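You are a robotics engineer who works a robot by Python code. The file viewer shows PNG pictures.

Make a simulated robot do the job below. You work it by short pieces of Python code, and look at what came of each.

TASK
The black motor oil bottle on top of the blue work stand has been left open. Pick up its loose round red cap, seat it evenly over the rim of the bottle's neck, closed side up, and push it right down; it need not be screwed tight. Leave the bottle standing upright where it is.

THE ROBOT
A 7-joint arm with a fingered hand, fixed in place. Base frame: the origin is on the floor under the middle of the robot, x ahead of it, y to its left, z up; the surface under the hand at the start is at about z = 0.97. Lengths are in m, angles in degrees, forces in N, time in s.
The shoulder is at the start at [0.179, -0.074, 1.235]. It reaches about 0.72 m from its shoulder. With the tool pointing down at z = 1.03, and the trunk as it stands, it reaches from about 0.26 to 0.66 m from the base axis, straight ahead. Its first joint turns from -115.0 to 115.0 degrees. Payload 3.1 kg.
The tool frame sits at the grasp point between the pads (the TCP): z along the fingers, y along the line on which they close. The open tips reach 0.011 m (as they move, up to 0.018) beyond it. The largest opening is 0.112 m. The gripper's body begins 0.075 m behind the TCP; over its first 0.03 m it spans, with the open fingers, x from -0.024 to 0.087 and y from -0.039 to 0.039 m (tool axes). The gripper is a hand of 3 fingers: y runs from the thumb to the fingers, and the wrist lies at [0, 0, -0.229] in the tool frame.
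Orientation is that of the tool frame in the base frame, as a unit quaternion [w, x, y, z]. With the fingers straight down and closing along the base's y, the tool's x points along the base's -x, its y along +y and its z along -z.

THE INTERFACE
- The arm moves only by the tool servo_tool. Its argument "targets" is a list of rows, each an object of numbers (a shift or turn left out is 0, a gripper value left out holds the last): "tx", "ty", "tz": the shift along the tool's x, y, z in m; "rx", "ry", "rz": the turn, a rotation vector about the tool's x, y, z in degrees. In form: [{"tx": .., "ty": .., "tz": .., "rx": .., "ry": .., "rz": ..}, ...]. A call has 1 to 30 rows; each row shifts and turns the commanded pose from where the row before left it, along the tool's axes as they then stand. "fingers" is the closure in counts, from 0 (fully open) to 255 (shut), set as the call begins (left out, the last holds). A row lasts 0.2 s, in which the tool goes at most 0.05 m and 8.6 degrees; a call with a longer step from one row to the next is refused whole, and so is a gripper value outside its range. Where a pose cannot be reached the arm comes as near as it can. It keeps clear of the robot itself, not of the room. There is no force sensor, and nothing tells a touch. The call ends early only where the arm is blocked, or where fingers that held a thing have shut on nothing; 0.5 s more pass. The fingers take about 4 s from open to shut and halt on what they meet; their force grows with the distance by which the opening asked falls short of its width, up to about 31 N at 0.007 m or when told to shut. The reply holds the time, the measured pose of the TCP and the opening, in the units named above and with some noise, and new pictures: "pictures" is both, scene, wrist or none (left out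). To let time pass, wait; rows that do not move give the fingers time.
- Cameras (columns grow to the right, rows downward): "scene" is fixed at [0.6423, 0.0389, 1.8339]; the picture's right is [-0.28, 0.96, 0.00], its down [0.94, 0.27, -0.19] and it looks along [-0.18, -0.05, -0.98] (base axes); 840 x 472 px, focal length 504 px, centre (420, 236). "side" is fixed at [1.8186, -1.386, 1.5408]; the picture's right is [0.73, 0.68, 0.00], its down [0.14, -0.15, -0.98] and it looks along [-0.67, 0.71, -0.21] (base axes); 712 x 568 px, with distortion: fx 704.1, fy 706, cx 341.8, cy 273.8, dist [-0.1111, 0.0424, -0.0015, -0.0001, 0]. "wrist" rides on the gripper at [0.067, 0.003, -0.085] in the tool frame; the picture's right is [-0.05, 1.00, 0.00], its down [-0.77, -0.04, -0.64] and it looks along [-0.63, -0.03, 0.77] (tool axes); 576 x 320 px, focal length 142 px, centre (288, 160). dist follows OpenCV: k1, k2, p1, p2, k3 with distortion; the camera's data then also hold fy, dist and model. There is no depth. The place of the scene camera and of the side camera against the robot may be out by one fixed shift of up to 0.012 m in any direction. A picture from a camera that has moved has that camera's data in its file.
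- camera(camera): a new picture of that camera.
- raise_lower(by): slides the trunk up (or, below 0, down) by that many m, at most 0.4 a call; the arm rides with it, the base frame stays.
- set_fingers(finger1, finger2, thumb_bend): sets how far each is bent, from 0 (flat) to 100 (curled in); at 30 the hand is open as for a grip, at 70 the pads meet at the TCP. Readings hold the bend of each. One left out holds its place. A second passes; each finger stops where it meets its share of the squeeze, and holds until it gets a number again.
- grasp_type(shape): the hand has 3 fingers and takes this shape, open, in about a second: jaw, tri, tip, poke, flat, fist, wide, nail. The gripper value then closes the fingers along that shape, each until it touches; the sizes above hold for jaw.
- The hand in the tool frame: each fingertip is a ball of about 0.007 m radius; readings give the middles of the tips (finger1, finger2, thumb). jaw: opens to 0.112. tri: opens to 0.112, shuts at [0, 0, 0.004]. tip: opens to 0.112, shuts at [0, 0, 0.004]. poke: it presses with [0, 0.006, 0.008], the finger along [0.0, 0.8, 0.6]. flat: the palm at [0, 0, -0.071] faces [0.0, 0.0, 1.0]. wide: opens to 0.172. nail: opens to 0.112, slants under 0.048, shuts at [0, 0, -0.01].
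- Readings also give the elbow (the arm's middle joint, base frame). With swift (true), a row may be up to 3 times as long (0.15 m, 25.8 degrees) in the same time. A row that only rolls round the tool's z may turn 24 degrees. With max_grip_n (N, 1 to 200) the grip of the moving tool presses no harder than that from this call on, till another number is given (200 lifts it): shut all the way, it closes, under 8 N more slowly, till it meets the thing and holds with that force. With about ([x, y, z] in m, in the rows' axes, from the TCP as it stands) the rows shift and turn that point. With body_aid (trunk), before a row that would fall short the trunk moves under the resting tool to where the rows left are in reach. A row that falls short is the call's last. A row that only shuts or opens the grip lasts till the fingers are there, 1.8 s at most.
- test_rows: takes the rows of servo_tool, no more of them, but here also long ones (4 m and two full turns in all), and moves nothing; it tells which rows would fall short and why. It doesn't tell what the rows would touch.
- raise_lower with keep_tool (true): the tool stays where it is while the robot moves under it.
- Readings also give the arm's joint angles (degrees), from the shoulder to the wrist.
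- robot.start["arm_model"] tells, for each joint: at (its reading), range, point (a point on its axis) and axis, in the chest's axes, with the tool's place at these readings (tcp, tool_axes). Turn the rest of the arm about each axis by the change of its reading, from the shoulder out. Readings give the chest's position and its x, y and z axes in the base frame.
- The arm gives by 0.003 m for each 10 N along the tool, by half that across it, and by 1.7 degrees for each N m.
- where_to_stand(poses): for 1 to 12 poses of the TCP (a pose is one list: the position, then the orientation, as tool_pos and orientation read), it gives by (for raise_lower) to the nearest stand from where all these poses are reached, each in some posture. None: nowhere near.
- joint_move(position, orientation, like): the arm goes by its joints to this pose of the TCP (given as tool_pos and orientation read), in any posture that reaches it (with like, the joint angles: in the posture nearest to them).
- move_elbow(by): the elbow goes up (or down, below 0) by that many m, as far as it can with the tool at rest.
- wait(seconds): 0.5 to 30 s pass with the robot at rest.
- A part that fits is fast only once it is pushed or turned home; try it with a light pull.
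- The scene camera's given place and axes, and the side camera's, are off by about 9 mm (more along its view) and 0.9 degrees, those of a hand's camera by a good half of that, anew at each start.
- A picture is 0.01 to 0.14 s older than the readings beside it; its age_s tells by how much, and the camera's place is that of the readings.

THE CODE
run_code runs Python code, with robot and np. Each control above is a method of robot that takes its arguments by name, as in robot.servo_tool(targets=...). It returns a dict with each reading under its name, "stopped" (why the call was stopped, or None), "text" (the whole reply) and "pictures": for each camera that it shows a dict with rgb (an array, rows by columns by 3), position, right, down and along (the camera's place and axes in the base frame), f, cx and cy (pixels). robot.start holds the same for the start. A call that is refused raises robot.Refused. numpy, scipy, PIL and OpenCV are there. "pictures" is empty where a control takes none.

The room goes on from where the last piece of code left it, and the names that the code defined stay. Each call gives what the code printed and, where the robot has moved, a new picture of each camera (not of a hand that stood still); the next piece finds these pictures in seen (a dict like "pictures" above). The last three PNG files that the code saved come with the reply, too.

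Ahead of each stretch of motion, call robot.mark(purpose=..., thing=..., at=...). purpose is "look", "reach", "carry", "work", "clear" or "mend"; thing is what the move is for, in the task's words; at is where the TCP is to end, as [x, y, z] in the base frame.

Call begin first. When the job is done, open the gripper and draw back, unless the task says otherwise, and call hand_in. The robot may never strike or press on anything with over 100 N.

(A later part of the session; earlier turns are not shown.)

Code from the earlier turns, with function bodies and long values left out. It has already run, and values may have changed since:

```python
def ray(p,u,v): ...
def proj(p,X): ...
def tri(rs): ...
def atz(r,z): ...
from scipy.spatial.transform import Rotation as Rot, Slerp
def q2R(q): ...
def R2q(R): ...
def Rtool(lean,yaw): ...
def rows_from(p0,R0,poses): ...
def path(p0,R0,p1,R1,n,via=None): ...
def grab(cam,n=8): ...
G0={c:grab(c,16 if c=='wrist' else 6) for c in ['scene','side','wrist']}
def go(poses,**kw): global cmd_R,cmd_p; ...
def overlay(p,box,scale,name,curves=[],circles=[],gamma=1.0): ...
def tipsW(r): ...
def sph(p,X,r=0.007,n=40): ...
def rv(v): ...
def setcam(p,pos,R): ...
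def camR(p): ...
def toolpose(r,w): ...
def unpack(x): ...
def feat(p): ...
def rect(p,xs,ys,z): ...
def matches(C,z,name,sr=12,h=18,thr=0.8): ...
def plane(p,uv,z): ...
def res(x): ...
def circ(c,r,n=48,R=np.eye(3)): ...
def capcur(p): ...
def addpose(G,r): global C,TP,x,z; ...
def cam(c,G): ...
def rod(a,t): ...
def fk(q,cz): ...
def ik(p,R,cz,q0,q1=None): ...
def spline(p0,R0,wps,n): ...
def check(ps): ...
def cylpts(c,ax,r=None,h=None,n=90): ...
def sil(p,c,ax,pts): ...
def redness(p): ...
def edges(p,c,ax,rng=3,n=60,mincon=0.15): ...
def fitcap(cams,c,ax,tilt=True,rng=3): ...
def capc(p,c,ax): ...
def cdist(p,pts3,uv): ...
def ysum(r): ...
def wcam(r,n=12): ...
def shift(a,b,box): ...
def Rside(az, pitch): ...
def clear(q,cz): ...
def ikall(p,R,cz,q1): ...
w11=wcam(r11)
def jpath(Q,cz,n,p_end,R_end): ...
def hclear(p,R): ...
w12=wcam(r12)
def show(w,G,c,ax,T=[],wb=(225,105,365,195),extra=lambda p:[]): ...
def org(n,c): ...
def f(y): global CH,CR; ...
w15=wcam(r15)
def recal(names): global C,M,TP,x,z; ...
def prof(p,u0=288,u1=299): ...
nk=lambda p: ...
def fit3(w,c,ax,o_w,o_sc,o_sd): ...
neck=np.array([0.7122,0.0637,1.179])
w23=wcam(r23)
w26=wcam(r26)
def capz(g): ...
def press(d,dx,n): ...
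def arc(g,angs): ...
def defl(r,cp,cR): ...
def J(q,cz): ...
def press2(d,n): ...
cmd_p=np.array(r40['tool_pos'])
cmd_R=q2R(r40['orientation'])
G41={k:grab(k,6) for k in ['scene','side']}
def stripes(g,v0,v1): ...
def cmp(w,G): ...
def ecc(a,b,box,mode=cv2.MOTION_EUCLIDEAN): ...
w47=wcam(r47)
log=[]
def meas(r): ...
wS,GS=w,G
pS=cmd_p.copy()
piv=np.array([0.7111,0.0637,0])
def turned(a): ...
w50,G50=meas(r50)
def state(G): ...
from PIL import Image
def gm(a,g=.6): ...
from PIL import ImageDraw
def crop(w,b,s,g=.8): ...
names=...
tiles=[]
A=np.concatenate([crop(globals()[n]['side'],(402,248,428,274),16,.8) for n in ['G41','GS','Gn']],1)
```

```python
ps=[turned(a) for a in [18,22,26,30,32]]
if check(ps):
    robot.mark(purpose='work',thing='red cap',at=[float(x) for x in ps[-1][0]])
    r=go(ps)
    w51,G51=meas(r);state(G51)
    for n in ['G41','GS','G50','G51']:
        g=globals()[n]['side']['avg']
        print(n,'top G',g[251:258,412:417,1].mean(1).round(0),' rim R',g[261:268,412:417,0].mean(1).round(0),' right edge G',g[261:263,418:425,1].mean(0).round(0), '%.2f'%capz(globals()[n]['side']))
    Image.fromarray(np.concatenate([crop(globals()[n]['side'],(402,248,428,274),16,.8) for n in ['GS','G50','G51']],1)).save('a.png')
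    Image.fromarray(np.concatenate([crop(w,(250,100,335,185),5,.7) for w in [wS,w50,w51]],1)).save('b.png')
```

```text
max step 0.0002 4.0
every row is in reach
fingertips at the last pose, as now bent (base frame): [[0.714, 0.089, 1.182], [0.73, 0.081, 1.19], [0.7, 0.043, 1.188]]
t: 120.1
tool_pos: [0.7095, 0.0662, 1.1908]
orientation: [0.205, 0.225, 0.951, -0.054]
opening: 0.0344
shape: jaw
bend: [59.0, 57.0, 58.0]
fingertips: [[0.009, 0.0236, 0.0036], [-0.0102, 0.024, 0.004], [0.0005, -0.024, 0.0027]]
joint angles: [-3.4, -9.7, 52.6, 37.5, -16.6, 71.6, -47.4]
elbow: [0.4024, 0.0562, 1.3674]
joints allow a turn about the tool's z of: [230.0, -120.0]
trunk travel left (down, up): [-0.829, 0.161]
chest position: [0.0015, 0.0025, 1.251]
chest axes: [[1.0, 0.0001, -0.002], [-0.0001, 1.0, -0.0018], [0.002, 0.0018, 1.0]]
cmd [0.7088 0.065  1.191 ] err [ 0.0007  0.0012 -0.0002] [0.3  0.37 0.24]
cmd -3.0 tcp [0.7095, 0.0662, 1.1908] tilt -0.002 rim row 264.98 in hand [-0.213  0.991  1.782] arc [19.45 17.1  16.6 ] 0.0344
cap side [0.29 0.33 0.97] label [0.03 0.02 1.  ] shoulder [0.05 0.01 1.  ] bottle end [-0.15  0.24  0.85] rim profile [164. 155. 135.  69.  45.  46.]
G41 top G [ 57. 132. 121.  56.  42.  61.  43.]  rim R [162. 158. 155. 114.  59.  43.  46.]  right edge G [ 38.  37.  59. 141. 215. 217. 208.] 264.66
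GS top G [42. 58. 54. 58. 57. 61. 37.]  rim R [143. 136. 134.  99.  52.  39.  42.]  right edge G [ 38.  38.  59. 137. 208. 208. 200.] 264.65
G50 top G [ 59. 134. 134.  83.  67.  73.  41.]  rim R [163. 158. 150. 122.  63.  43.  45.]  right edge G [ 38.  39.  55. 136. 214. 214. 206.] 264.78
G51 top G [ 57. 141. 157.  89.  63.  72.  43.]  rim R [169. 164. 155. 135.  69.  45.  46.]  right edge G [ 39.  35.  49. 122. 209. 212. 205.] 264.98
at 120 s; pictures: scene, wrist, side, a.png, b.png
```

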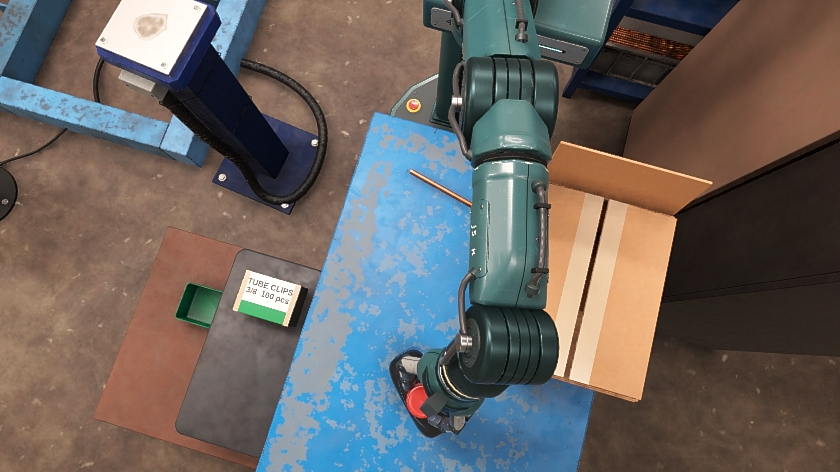

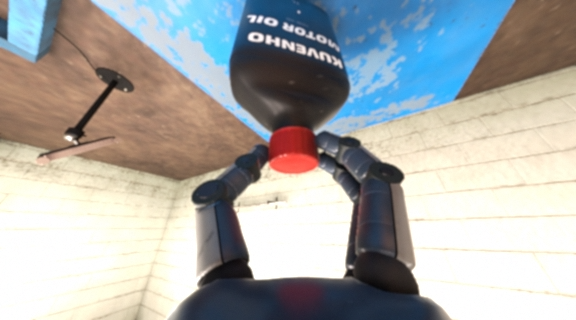

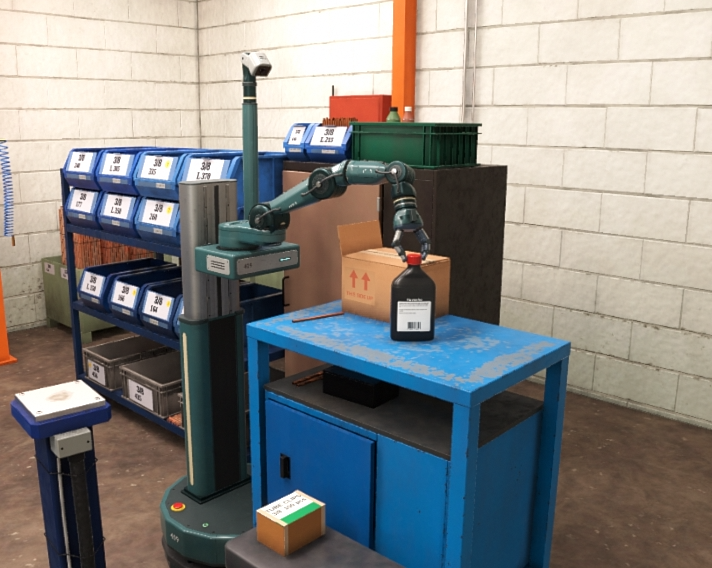

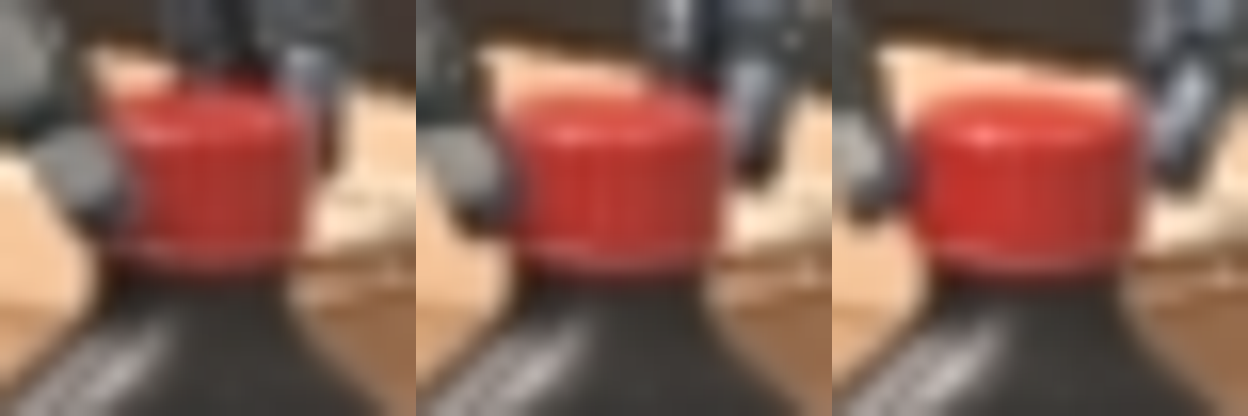

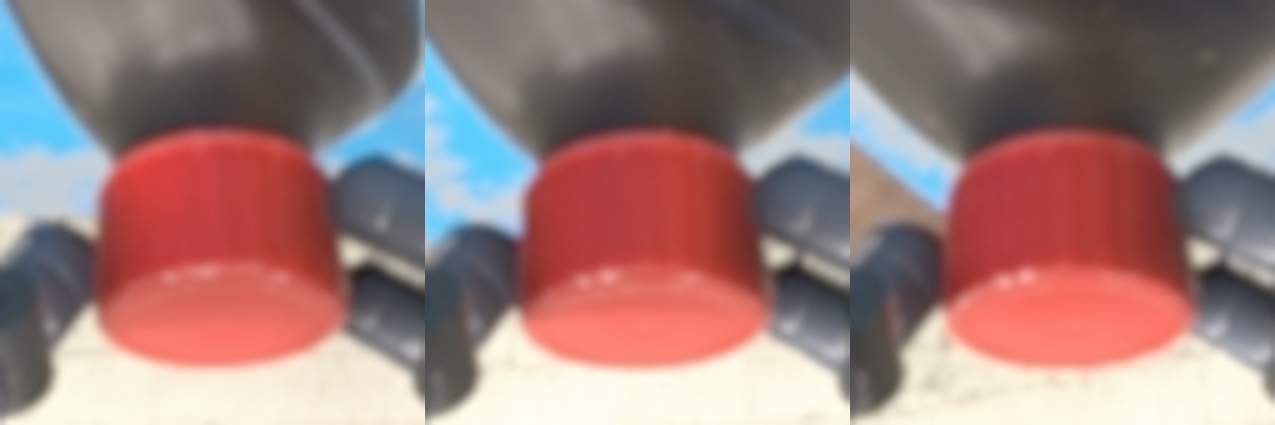

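```python
print(piv,pS,neck)
def turnedz(a,z):
    p,R=turned(a);p=p.copy();p[2]=z;return p,R
for a0 in [-40,-48,-56,-64,-72]:
    ps=[turnedz(a,1.1915) for a in np.linspace(32,a0,int(np.ceil((32-a0)/8))+1)[1:]]
    print(a0,end=' ');check(ps)
for a1 in [36,40,44]:
    ps=[turnedz(a,1.189) for a in np.linspace(32,a1,3)[1:]]
    print(a1,end=' ');check(ps)
for l in log[-3:]:
    r_=l[1];T=tipsW(r_)
    # circle through the 3 tips (xy)
    A=2*(T[1:,:2]-T[0,:2]);b_=(T[1:,:2]**2).sum(1)-(T[0,:2]**2).sum();c_=np.linalg.solve(A,b_)
    print(c_.round(4),np.linalg.norm(T[0,:2]-c_).round(4),T[:,2].round(4),ecc(w47,l[2],(264,120,326,182))[:3])
```

```text
[0.7111 0.0637 0.    ] [0.7084 0.0636 1.191 ] [0.7122 0.0637 1.179 ]
-40 max step 0.0006 8.0
every row is in reach
fingertips at the last pose, as now bent (base frame): [[0.689, 0.072, 1.183], [0.701, 0.086, 1.191], [0.728, 0.045, 1.188]]
-48 max step 0.0006 8.0
would fall short: row 10 (row 10: the arm is stretched; short by 0.001 m and 4.0 degrees; the last pose is in reach with the trunk moved by 0.15 m; with body_aid the robot looks for a place from which the rows are in reach)
fingertips at the last pose, as now bent (base frame): [[0.688, 0.069, 1.183], [0.698, 0.084, 1.191], [0.731, 0.048, 1.188]]
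-56 max step 0.0006 8.0
would fall short: row 10, 11 (row 10: the arm is stretched; short by 0.001 m and 4.0 degrees; the last pose is in reach with the trunk moved by 0.1 m; with body_aid the robot looks for a place from which the rows are in reach)
fingertips at the last pose, as now bent (base frame): [[0.687, 0.065, 1.183], [0.695, 0.082, 1.191], [0.733, 0.05, 1.188]]
-64 max step 0.0006 8.0
would fall short: row 10, 11, 12 (row 10: the arm is stretched; short by 0.001 m and 4.0 degrees; no clear posture reaches the last pose from here; it does with the tool turned by [-5.0, -13.0, -6.0] degrees about the base axes; with body_aid the robot looks for a place from which the rows are in reach)
fingertips at the last pose, as now bent (base frame): [[0.687, 0.062, 1.183], [0.693, 0.079, 1.191], [0.734, 0.053, 1.188]]
-72 max step 0.0006 8.0
would fall short: row 10, 11, 12, 13 (row 10: the arm is stretched; short by 0.001 m and 4.0 degrees; no clear posture reaches the last pose from here; it does with the tool turned by [-6.0, -26.0, -13.0] degrees about the base axes; with body_aid the robot looks for a place from which the rows are in reach)
fingertips at the last pose, as now bent (base frame): [[0.688, 0.058, 1.183], [0.691, 0.076, 1.191], [0.735, 0.056, 1.188]]
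36 max step 0.002 2.0
every row is in reach
fingertips at the last pose, as now bent (base frame): [[0.715, 0.088, 1.18], [0.732, 0.08, 1.188], [0.699, 0.044, 1.186]]
40 max step 0.002 4.0
every row is in reach
fingertips at the last pose, as now bent (base frame): [[0.717, 0.088, 1.18], [0.733, 0.079, 1.188], [0.698, 0.045, 1.186]]
44 max step 0.002 6.0
would fall short: row 2 (row 2: the arm is stretched; short by 0.001 m and 3.0 degrees; the last pose is in reach with the trunk moved by 0.15 m; with body_aid the robot looks for a place from which the rows are in reach)
fingertips at the last pose, as now bent (base frame): [[0.719, 0.088, 1.18], [0.734, 0.077, 1.188], [0.696, 0.046, 1.186]]
[0.7124 0.0645] 0.0248 [1.1843 1.192  1.1888] [ 0.16   0.568 -0.108]
[0.7129 0.0653] 0.0248 [1.1845 1.1922 1.1892] [ 0.329  0.885 -0.908]
[0.7122 0.0655] 0.0248 [1.1835 1.1911 1.1884] [-0.213  0.991  1.782]
at 120 s; pictures: scene, wrist, side
```

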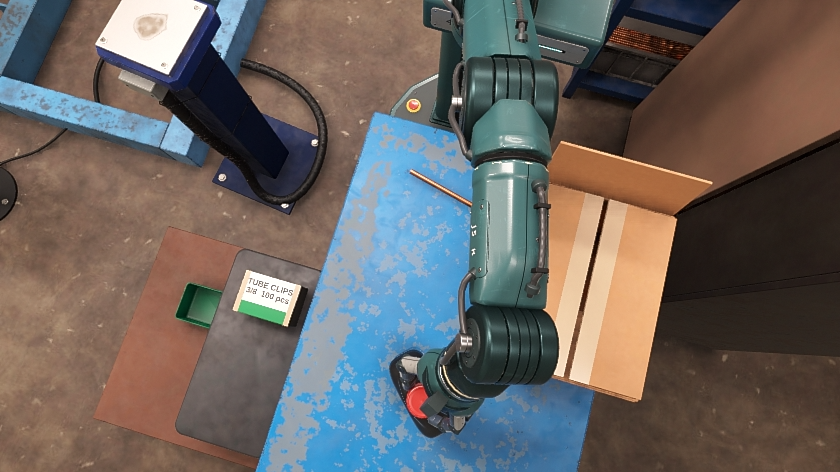

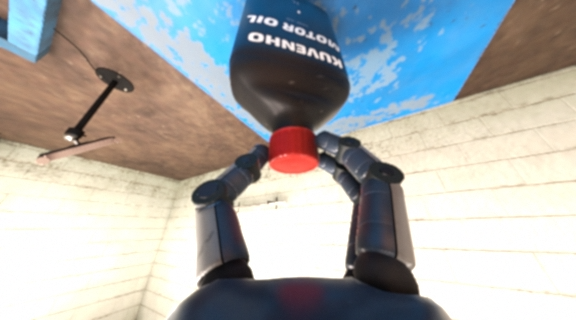

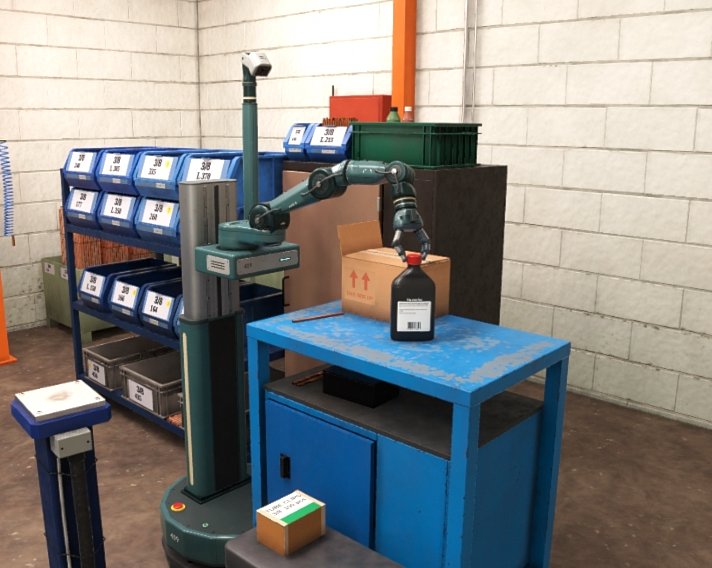

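```python
piv=np.array([0.7111,0.0633,0.]);pS=np.array([0.7084,0.0632,1.191])
ps=[(cmd_p.copy(),cmd_R)]*2+[turnedz(a,1.1915) for a in [29,22,14,6,-2,-10,-18,-26,-34,-40]]
if check(ps):
    robot.mark(purpose='reach',thing='red cap',at=[float(x) for x in ps[-1][0]])
    r=go(ps,fingers=150,max_grip_n=200)
    w52,G52=meas(r);state(G52)
    def prof(names):
        for n in names:
            g=globals()[n]['side']['avg']
            print(n,'top G',g[251:260,412:417,1].mean(1).round(0),' rim R',g[261:270,412:417,0].mean(1).round(0),'%.2f'%capz(globals()[n]['side']))
    prof(['G41','G51','G52'])
    Image.fromarray(np.concatenate([crop(globals()[n]['side'],(402,248,428,274),16,.8) for n in ['G41','G51','G52']],1)).save('a.png')
    Image.fromarray(np.concatenate([crop(w,(240,100,350,185),5,.7) for w in [w51,w52]],1)).save('b.png')
```

```text
max step 0.0007 8.0
every row is in reach
fingertips at the last pose, as now bent (base frame): [[0.689, 0.072, 1.183], [0.701, 0.086, 1.191], [0.728, 0.045, 1.188]]
t: 124.1
tool_pos: [0.7098, 0.0608, 1.19]
orientation: [0.2, -0.375, 0.902, 0.08]
opening: 0.0462
shape: jaw
bend: [54.0, 54.0, 54.0]
fingertips: [[0.0097, 0.0292, 0.0037], [-0.0101, 0.0289, 0.0042], [-0.0003, -0.0301, 0.0031]]
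joint angles: [10.0, -12.2, 57.4, 28.7, 17.0, 75.6, -134.7]
elbow: [0.4143, -0.0166, 1.3476]
joints allow a turn about the tool's z of: [310.0, -40.0]
trunk travel left (down, up): [-0.829, 0.161]
chest position: [0.002, 0.0017, 1.2524]
chest axes: [[1.0, 0.0, -0.0023], [0.0, 1.0, -0.0009], [0.0023, 0.0009, 1.0]]
cmd [0.7091 0.0615 1.1915] err [ 0.0007 -0.0007 -0.0015] [0.21 0.31 0.08]
cmd -2.5 tcp [0.7098, 0.0608, 1.19] tilt -0.0023 rim row 255.98 in hand [-0.157  2.337 -1.251] arc [16.35 17.05 16.3 ] 0.0462
cap side [-0.36 -0.17  0.86] label [0.03 0.02 1.  ] shoulder [ 0.03 -0.04  1.  ] bottle end [ 0.02 -0.    1.  ] rim profile [75. 61. 59. 39. 36. 42.]
G41 top G [ 57. 132. 121.  56.  42.  61.  43.  39.  39.]  rim R [162. 158. 155. 114.  59.  43.  46.  52.  55.] 264.66
G51 top G [ 57. 141. 157.  89.  63.  72.  43.  37.  39.]  rim R [169. 164. 155. 135.  69.  45.  46.  52.  55.] 264.98
G52 top G [ 70.  85.  99.  84.  68.  43.  47.  90. 106.]  rim R [101.  75.  61.  59.  39.  36.  42.  48.  50.] 255.98
at 124 s; pictures: scene, wrist, side, a.png, b.png
```

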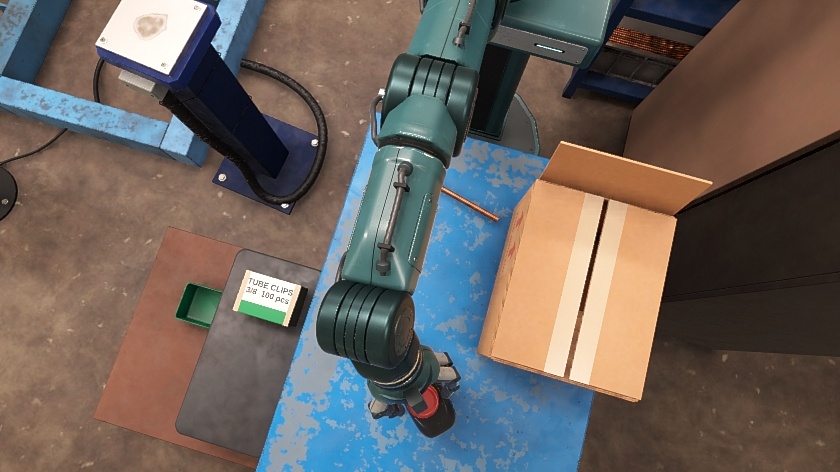

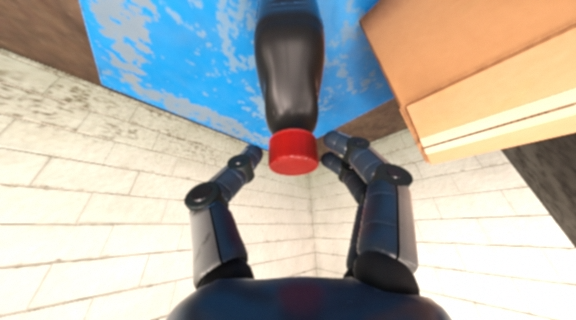

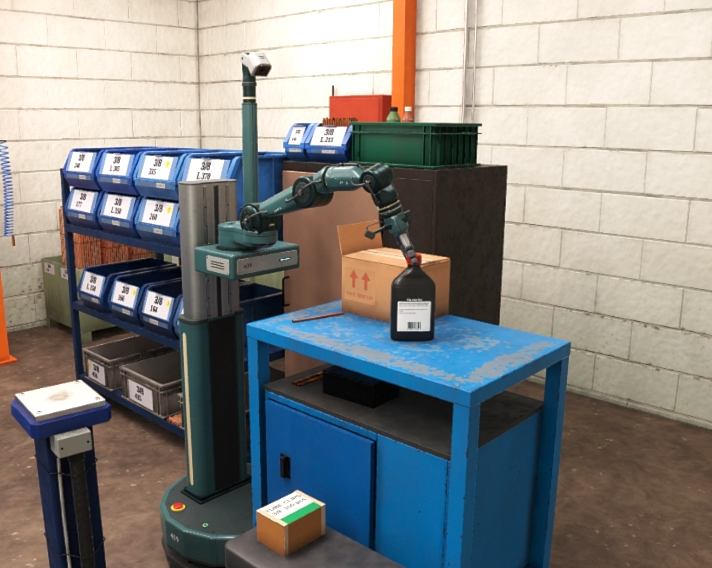

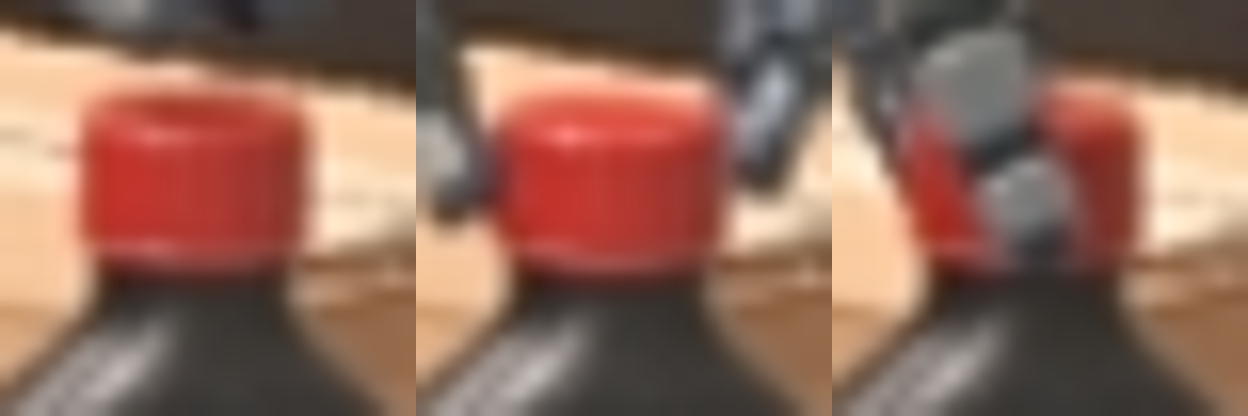

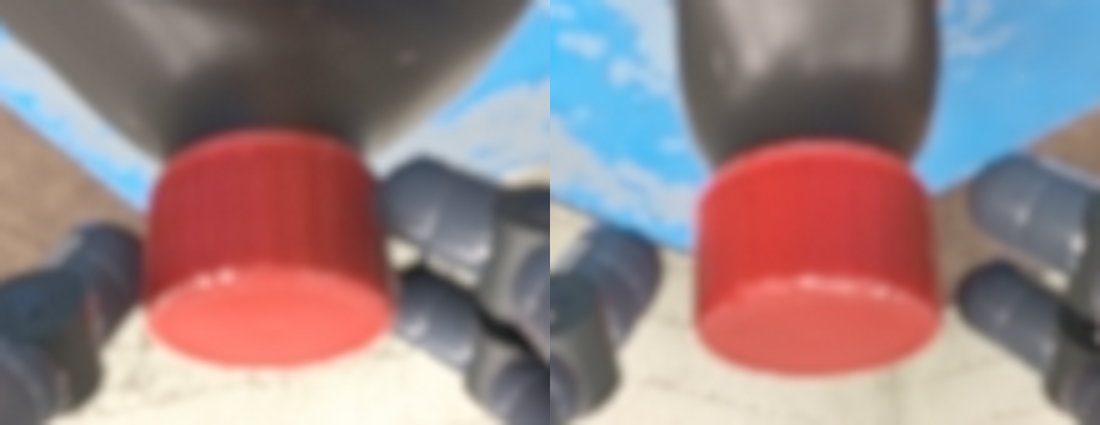

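```python
def goq(poses,**kw):
    global cmd_p,cmd_R
    r=robot.servo_tool(targets=rows_from(cmd_p,cmd_R,poses),**kw)
    cmd_p,cmd_R=np.array(poses[-1][0],float),poses[-1][1]
    print('t',r['t'],'stopped',r['stopped'],'tcp',r['tool_pos'],'open',r['opening'],'err',(np.array(r['tool_pos'])-cmd_p).round(4),Rot.from_matrix(q2R(r['orientation'])@cmd_R.T).as_rotvec(degrees=True).round(2))
    return r
slog=[]
def look(r,a):
    w=wcam(r,4);G={k:grab(k,5) for k in ['scene','side']};slog.append((a,r,w,G))
    lab=shift(G0['side'],G['side'],(394,300,434,334));sh=shift(G0['side'],G['side'],(388,272,440,300))
    print('  a',a,'rim %.2f'%capz(G['side']),'label',lab,'shoulder',sh,'in hand',ecc(w47,w,(264,120,326,182))[:3])
    return (r['stopped'] is None) and abs(lab[0])<.35 and abs(sh[0])<.8 and abs(lab[1])<.4
def stroke(a0,a1,z0,z1,seg):
    zz=lambda a:z0+(z1-z0)*(a-a0)/(a1-a0)
    edges=np.linspace(a0,a1,seg+1)
    for s,e in zip(edges[:-1],edges[1:]):
        n=int(np.ceil((e-s)/7))
        r=goq([turnedz(a,zz(a)) for a in np.linspace(s,e,n+1)[1:]])
        if not look(r,round(e,1)): print('HALT');return False
    return True
robot.mark(purpose='reach',thing='red cap',at=[float(x) for x in turnedz(-40,1.1925)[0]])
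r=goq([turnedz(-40,1.1925)]*5,fingers=193,max_grip_n=4.5)
if look(r,-40) and 0.033<r['opening']<0.0362:
    robot.mark(purpose='work',thing='red cap',at=[float(x) for x in turnedz(39,1.1897)[0]])
    stroke(-40,39,1.1925,1.1897,3)
G53=slog[-1][3];prof(['G41','G51','G53'])
Image.fromarray(np.concatenate([crop(globals()[n]['side'],(402,248,428,274),16,.8) for n in ['G41','G51','G53']],1)).save('a.png')
Image.fromarray(np.concatenate([crop(l[2],(250,100,335,185),4,.7) for l in slog],1)).save('b.png')
```

```text
t 126.2 stopped None tcp [0.7109, 0.0616, 1.192] open 0.035 err [ 0.0018  0.0001 -0.0005] [0.21 0.31 0.08]
  a -40 rim 265.18 label [0.03 0.02 1.  ] shoulder [ 0.03 -0.04  1.  ] in hand [-0.203  0.228 -0.892]
t 127.5 stopped None tcp [0.7095, 0.0613, 1.1904] open 0.0348 err [ 0.001  -0.0013 -0.0012] [0.15 0.14 0.2 ]
  a -13.7 rim 265.15 label [-0.54  0.06  0.97] shoulder [-0.11 -0.11  0.99] in hand [-0.616  0.891  0.128]
HALT
G41 top G [ 57. 132. 121.  56.  42.  61.  43.  39.  39.]  rim R [162. 158. 155. 114.  59.  43.  46.  52.  55.] 264.66
G51 top G [ 57. 141. 157.  89.  63.  72.  43.  37.  39.]  rim R [169. 164. 155. 135.  69.  45.  46.  52.  55.] 264.98
G53 top G [38. 41. 49. 52. 48. 59. 39. 34. 40.]  rim R [123. 121. 117. 108.  58.  40.  42.  46.  49.] 265.15
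at 127 s; pictures: scene, wrist, side, a.png, b.png
```

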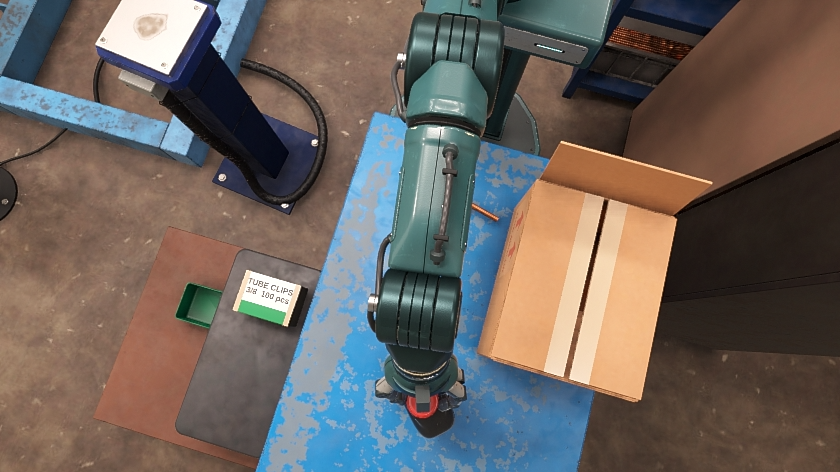

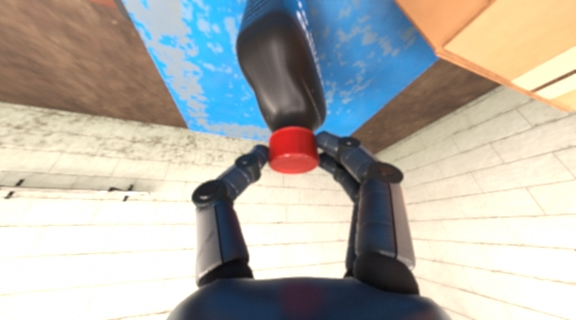

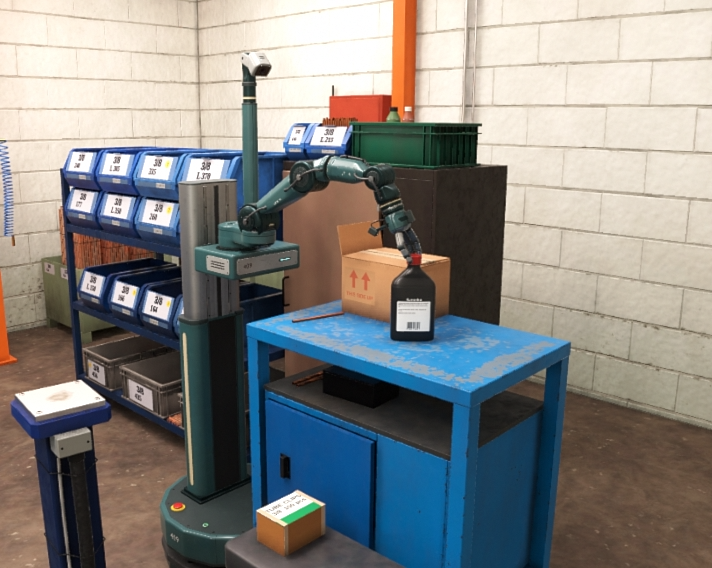

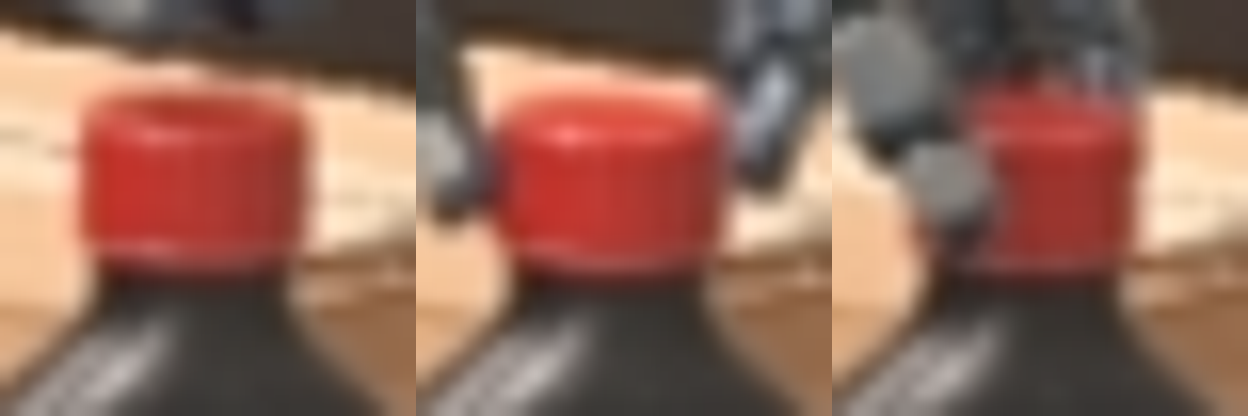

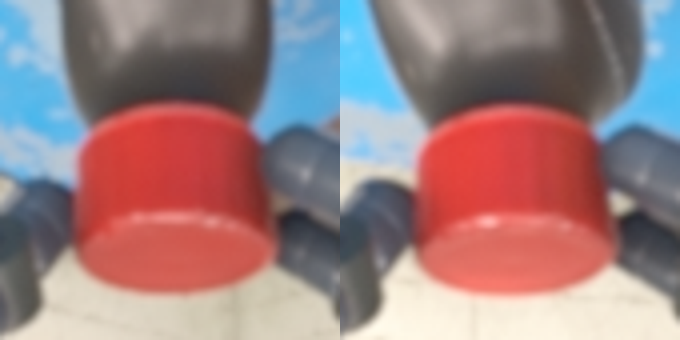

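```python
Ga_,Gb_=slog[0][3],slog[1][3]
Image.fromarray(np.concatenate([crop(g['scene'],(385,370,470,450),7,.6) for g in [Ga_,Gb_]],1)).save('a.png')
Image.fromarray(np.concatenate([crop(g['side'],(380,245,445,350),8,.7) for g in [Ga_,Gb_]],1)).save('b.png')
print('end',shift(G0['scene'],Ga_['scene'],(414,428,448,442)),shift(G0['scene'],Gb_['scene'],(414,428,448,442)))
for nm,b in [('left edge',(386,290,395,330)),('right edge',(432,290,440,330)),('barcode',(404,320,424,331)),('bottom',(395,335,430,345)),('top text',(402,296,426,304))]:
    print(nm,shift(G0['side'],Ga_['side'],b),shift(G0['side'],Gb_['side'],b))
def rimint(g,c0=414,c1=419):
    a=g['avg'][260:271,c0:c1].mean(1);y=a[:,0]
    hi=y[2:4].mean();lo=y[6:9].min()
    return 264+np.clip((y[4:8]-lo)/(hi-lo),0,1).sum()
for n,g in [('G41',G41),('GS',GS),('G50',G50),('G51',G51),('G53',G53)]: print(n,round(rimint(g['side']),2))
```

```text
end [0.1  0.06 0.99] [-0.89  0.32  0.91]
left edge [ 0.06 -0.07  1.  ] [-0.01  0.01  1.  ]
right edge [ 0.09 -0.02  1.  ] [-0.08 -0.02  0.99]
barcode [-0.01 -0.26  1.  ] [-0.81 -0.25  0.96]
bottom [-0.07  0.03  1.  ] [0.19 0.02 0.99]
top text [ 0.   -0.01  1.  ] [-0.5   0.02  0.97]
G41 264.81
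GS 264.78
G50 264.91
G51 264.99
G53 265.04
at 127 s; pictures: a.png, b.png
```

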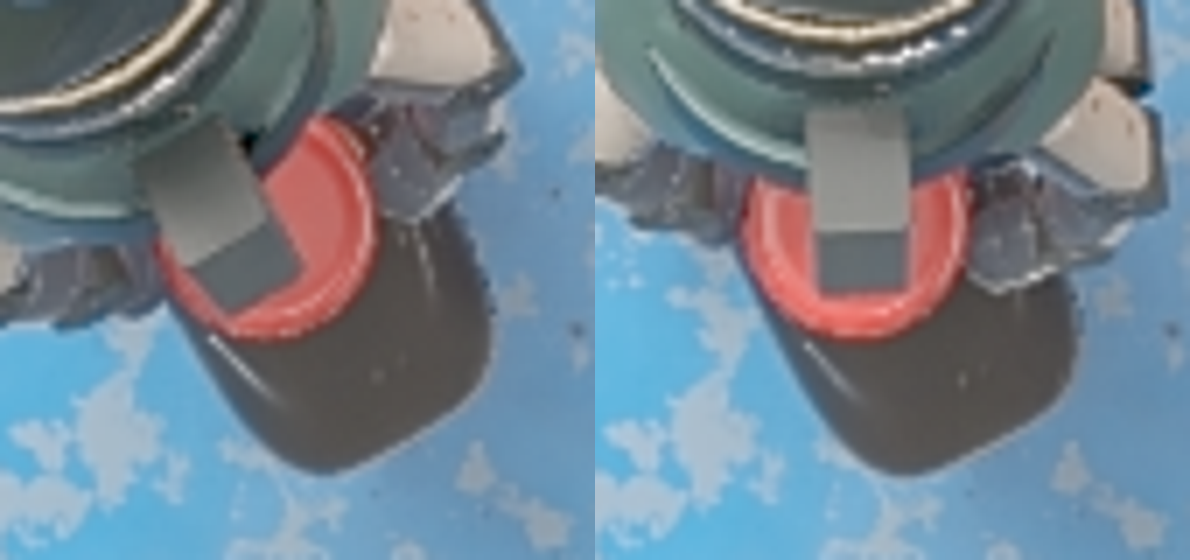

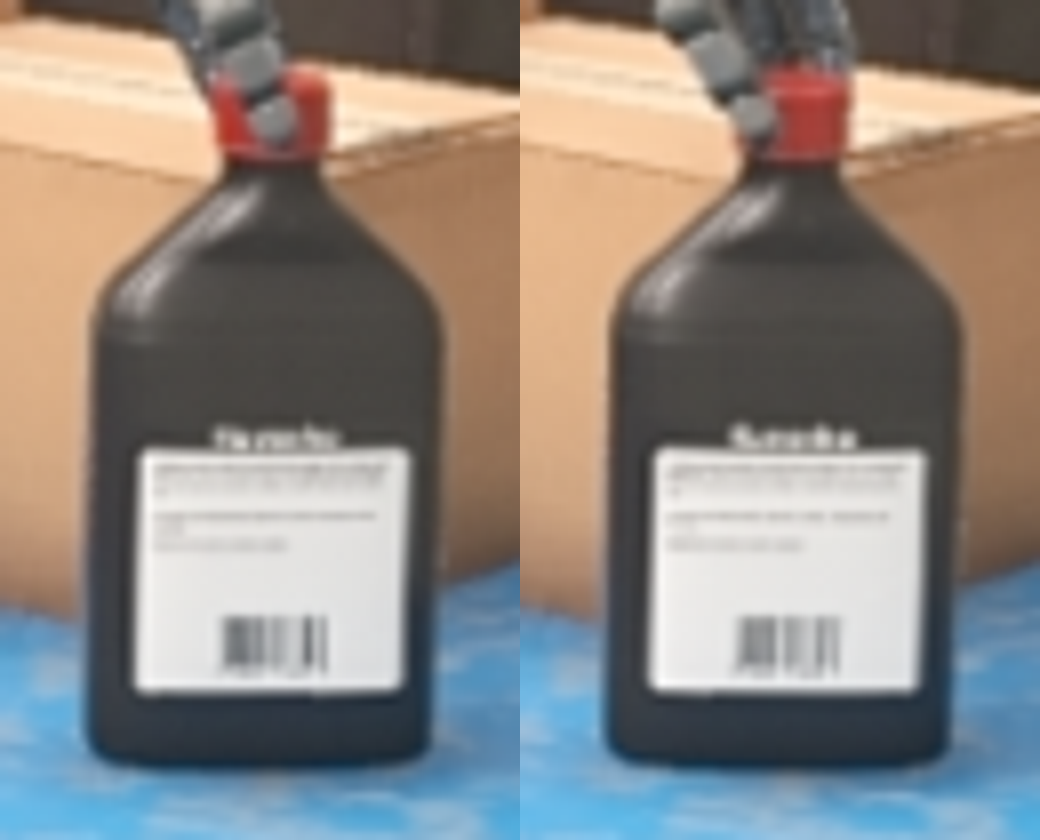

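```python
robot.mark(purpose='work',thing='red cap',at=[float(x) for x in turnedz(-3,1.1905)[0]])
r=goq([turnedz(-9,1.1908),turnedz(-3,1.1905)])
look(r,-3);G54=slog[-1][3];prof(['GS','G53','G54']);print(rimint(G54['side']))
print('end',shift(G0['scene'],G54['scene'],(414,428,448,442)))
Image.fromarray(np.concatenate([crop(globals()[n]['side'],(402,248,428,274),16,.8) for n in ['GS','G53','G54']],1)).save('a.png')
Image.fromarray(np.concatenate([crop(l[2],(250,100,335,185),5,.7) for l in slog],1)).save('b.png')
```

```text
t 128.3 stopped None tcp [0.7102, 0.0628, 1.1908] open 0.0348 err [ 0.0018 -0.0003  0.0003] [0.22 0.22 0.47]
  a -3 rim 265.17 label [-0.53  0.06  0.97] shoulder [-0.12 -0.11  0.99] in hand [-0.352  0.998  0.08 ]
GS top G [42. 58. 54. 58. 57. 61. 37. 35. 37.]  rim R [143. 136. 134.  99.  52.  39.  42.  48.  50.] 264.65
G53 top G [38. 41. 49. 52. 48. 59. 39. 34. 40.]  rim R [123. 121. 117. 108.  58.  40.  42.  46.  49.] 265.15
G54 top G [46. 48. 39. 48. 51. 70. 42. 34. 35.]  rim R [140. 136. 130. 119.  64.  42.  42.  47.  50.] 265.17
265.12817
end [-0.87  0.33  0.91]
at 128 s; pictures: scene, wrist, side, a.png, b.png
```

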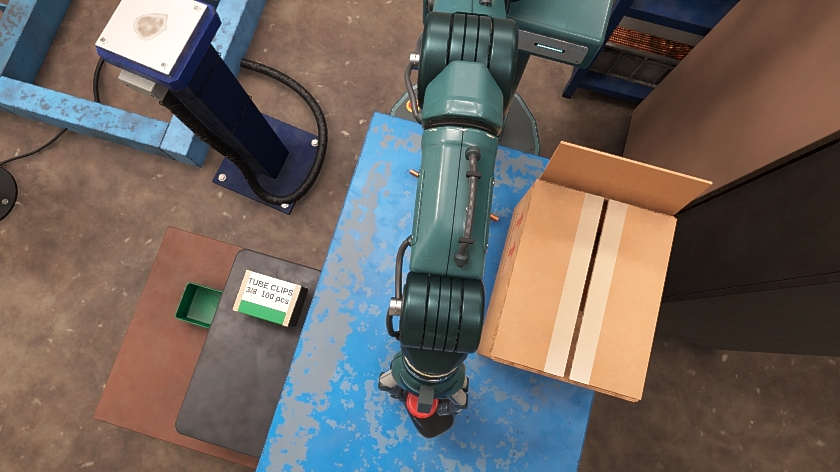

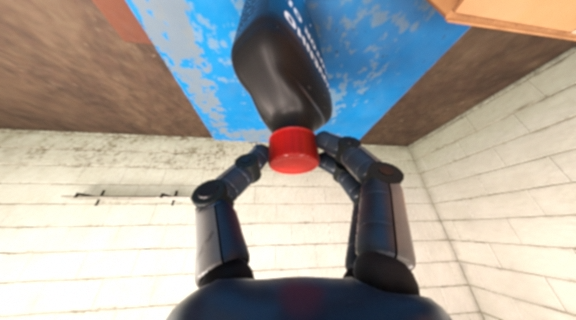

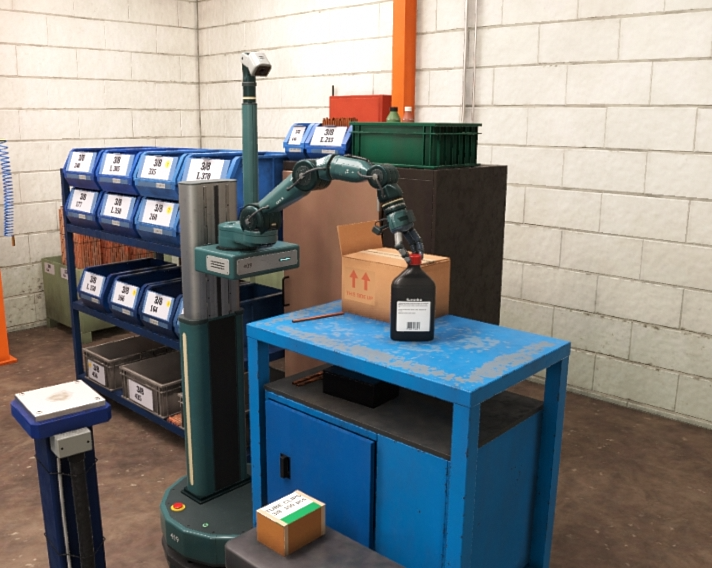

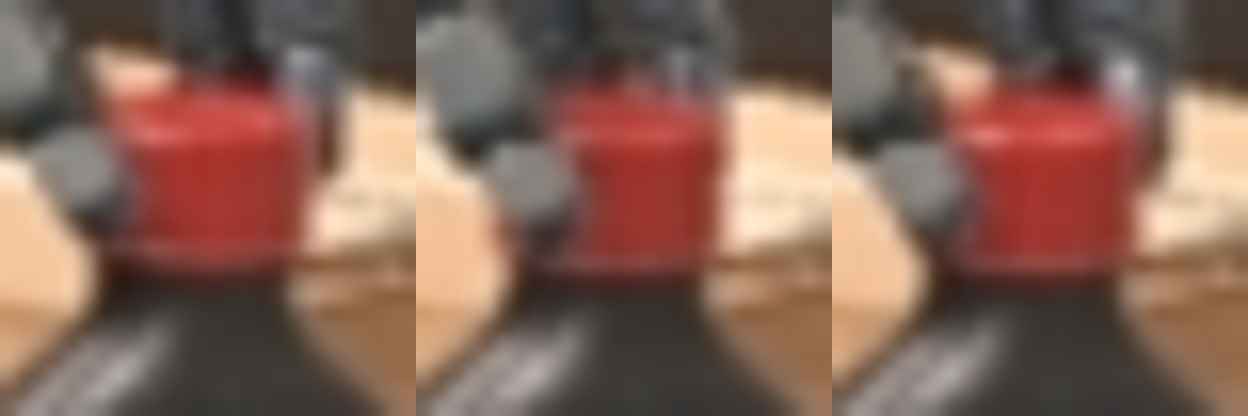

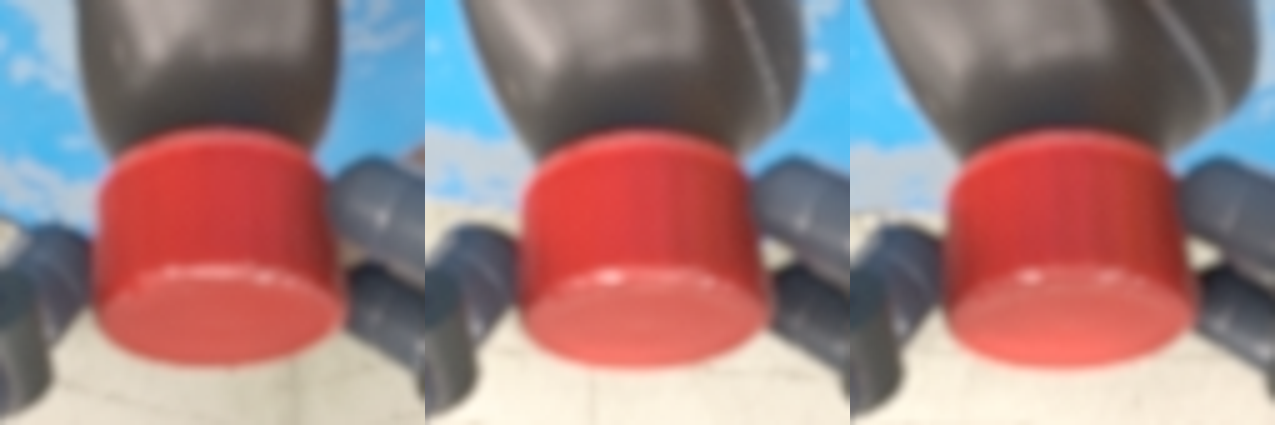

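```python
lab0=-0.53
def rimint(g,c0=414,c1=419):
    y=g['avg'][258:274,c0:c1,0].mean(1);k=int(np.argmin(np.diff(y[3:])))+3   # steepest drop between k and k+1
    hi=y[k-2:k].mean();lo=y[k+2:k+5].min()
    return 258+k+np.clip((y[k:k+3]-lo)/(hi-lo),0,1).sum()
def look(r,a):
    global lab0
    w=wcam(r,4);G={k:grab(k,5) for k in ['scene','side']};slog.append((a,r,w,G))
    lab=shift(G0['side'],G['side'],(394,300,434,334));sh=shift(G0['side'],G['side'],(388,272,440,300))
    print('  a',a,'rim %.2f %.2f'%(capz(G['side']),rimint(G['side'])),'label',lab,'shoulder',sh,'in hand',ecc(w47,w,(264,120,326,182))[:3])
    ok=(r['stopped'] is None) and abs(lab[0]-lab0)<.35 and abs(sh[0])<.8 and abs(lab[1])<.4
    lab0=lab[0];return ok
robot.mark(purpose='work',thing='red cap',at=[float(x) for x in turnedz(39,1.1895)[0]])
stroke(-3,39,1.1903,1.1895,2)
G55=slog[-1][3];prof(['GS','G51','G54','G55'])
print([round(rimint(globals()[n]['side']),2) for n in ['G41','GS','G50','G51','G53','G54','G55']])
Image.fromarray(np.concatenate([crop(globals()[n]['side'],(402,248,428,274),16,.8) for n in ['G41','G51','G55']],1)).save('a.png')
Image.fromarray(np.concatenate([crop(l[2],(250,100,335,185),5,.7) for l in slog[-3:]],1)).save('b.png')
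```

```text
t 129.4 stopped None tcp [0.7084, 0.0636, 1.1896] open 0.0348 err [-0.0001 -0.0004 -0.0003] [0.26 0.2  0.2 ]
  a 18.0 rim 265.25 265.26 label [-0.53  0.06  0.97] shoulder [-0.12 -0.1   0.99] in hand [ 0.436  1.584 -1.401]
t 130.4 stopped None tcp [0.7101, 0.0646, 1.1915] open 0.0348 err [ 0.0012 -0.0003  0.002 ] [0.42 0.33 0.09]
  a 39.0 rim 265.30 265.32 label [-0.51  0.09  0.97] shoulder [-0.05 -0.06  0.99] in hand [-0.884  1.109 -0.717]
GS top G [42. 58. 54. 58. 57. 61. 37. 35. 37.]  rim R [143. 136. 134.  99.  52.  39.  42.  48.  50.] 264.65
G51 top G [ 57. 141. 157.  89.  63.  72.  43.  37.  39.]  rim R [169. 164. 155. 135.  69.  45.  46.  52.  55.] 264.98
G54 top G [46. 48. 39. 48. 51. 70. 42. 34. 35.]  rim R [140. 136. 130. 119.  64.  42.  42.  47.  50.] 265.17
G55 top G [ 58. 146. 182. 118.  65.  76.  53.  39.  39.]  rim R [168. 164. 158. 153.  82.  48.  45.  51.  54.] 265.30
[np.float32(264.81), np.float32(264.78), np.float32(264.91), np.float32(264.99), np.float32(265.04), np.float32(265.13), np.float32(265.32)]
at 130 s; pictures: scene, wrist, side, a.png, b.png
```

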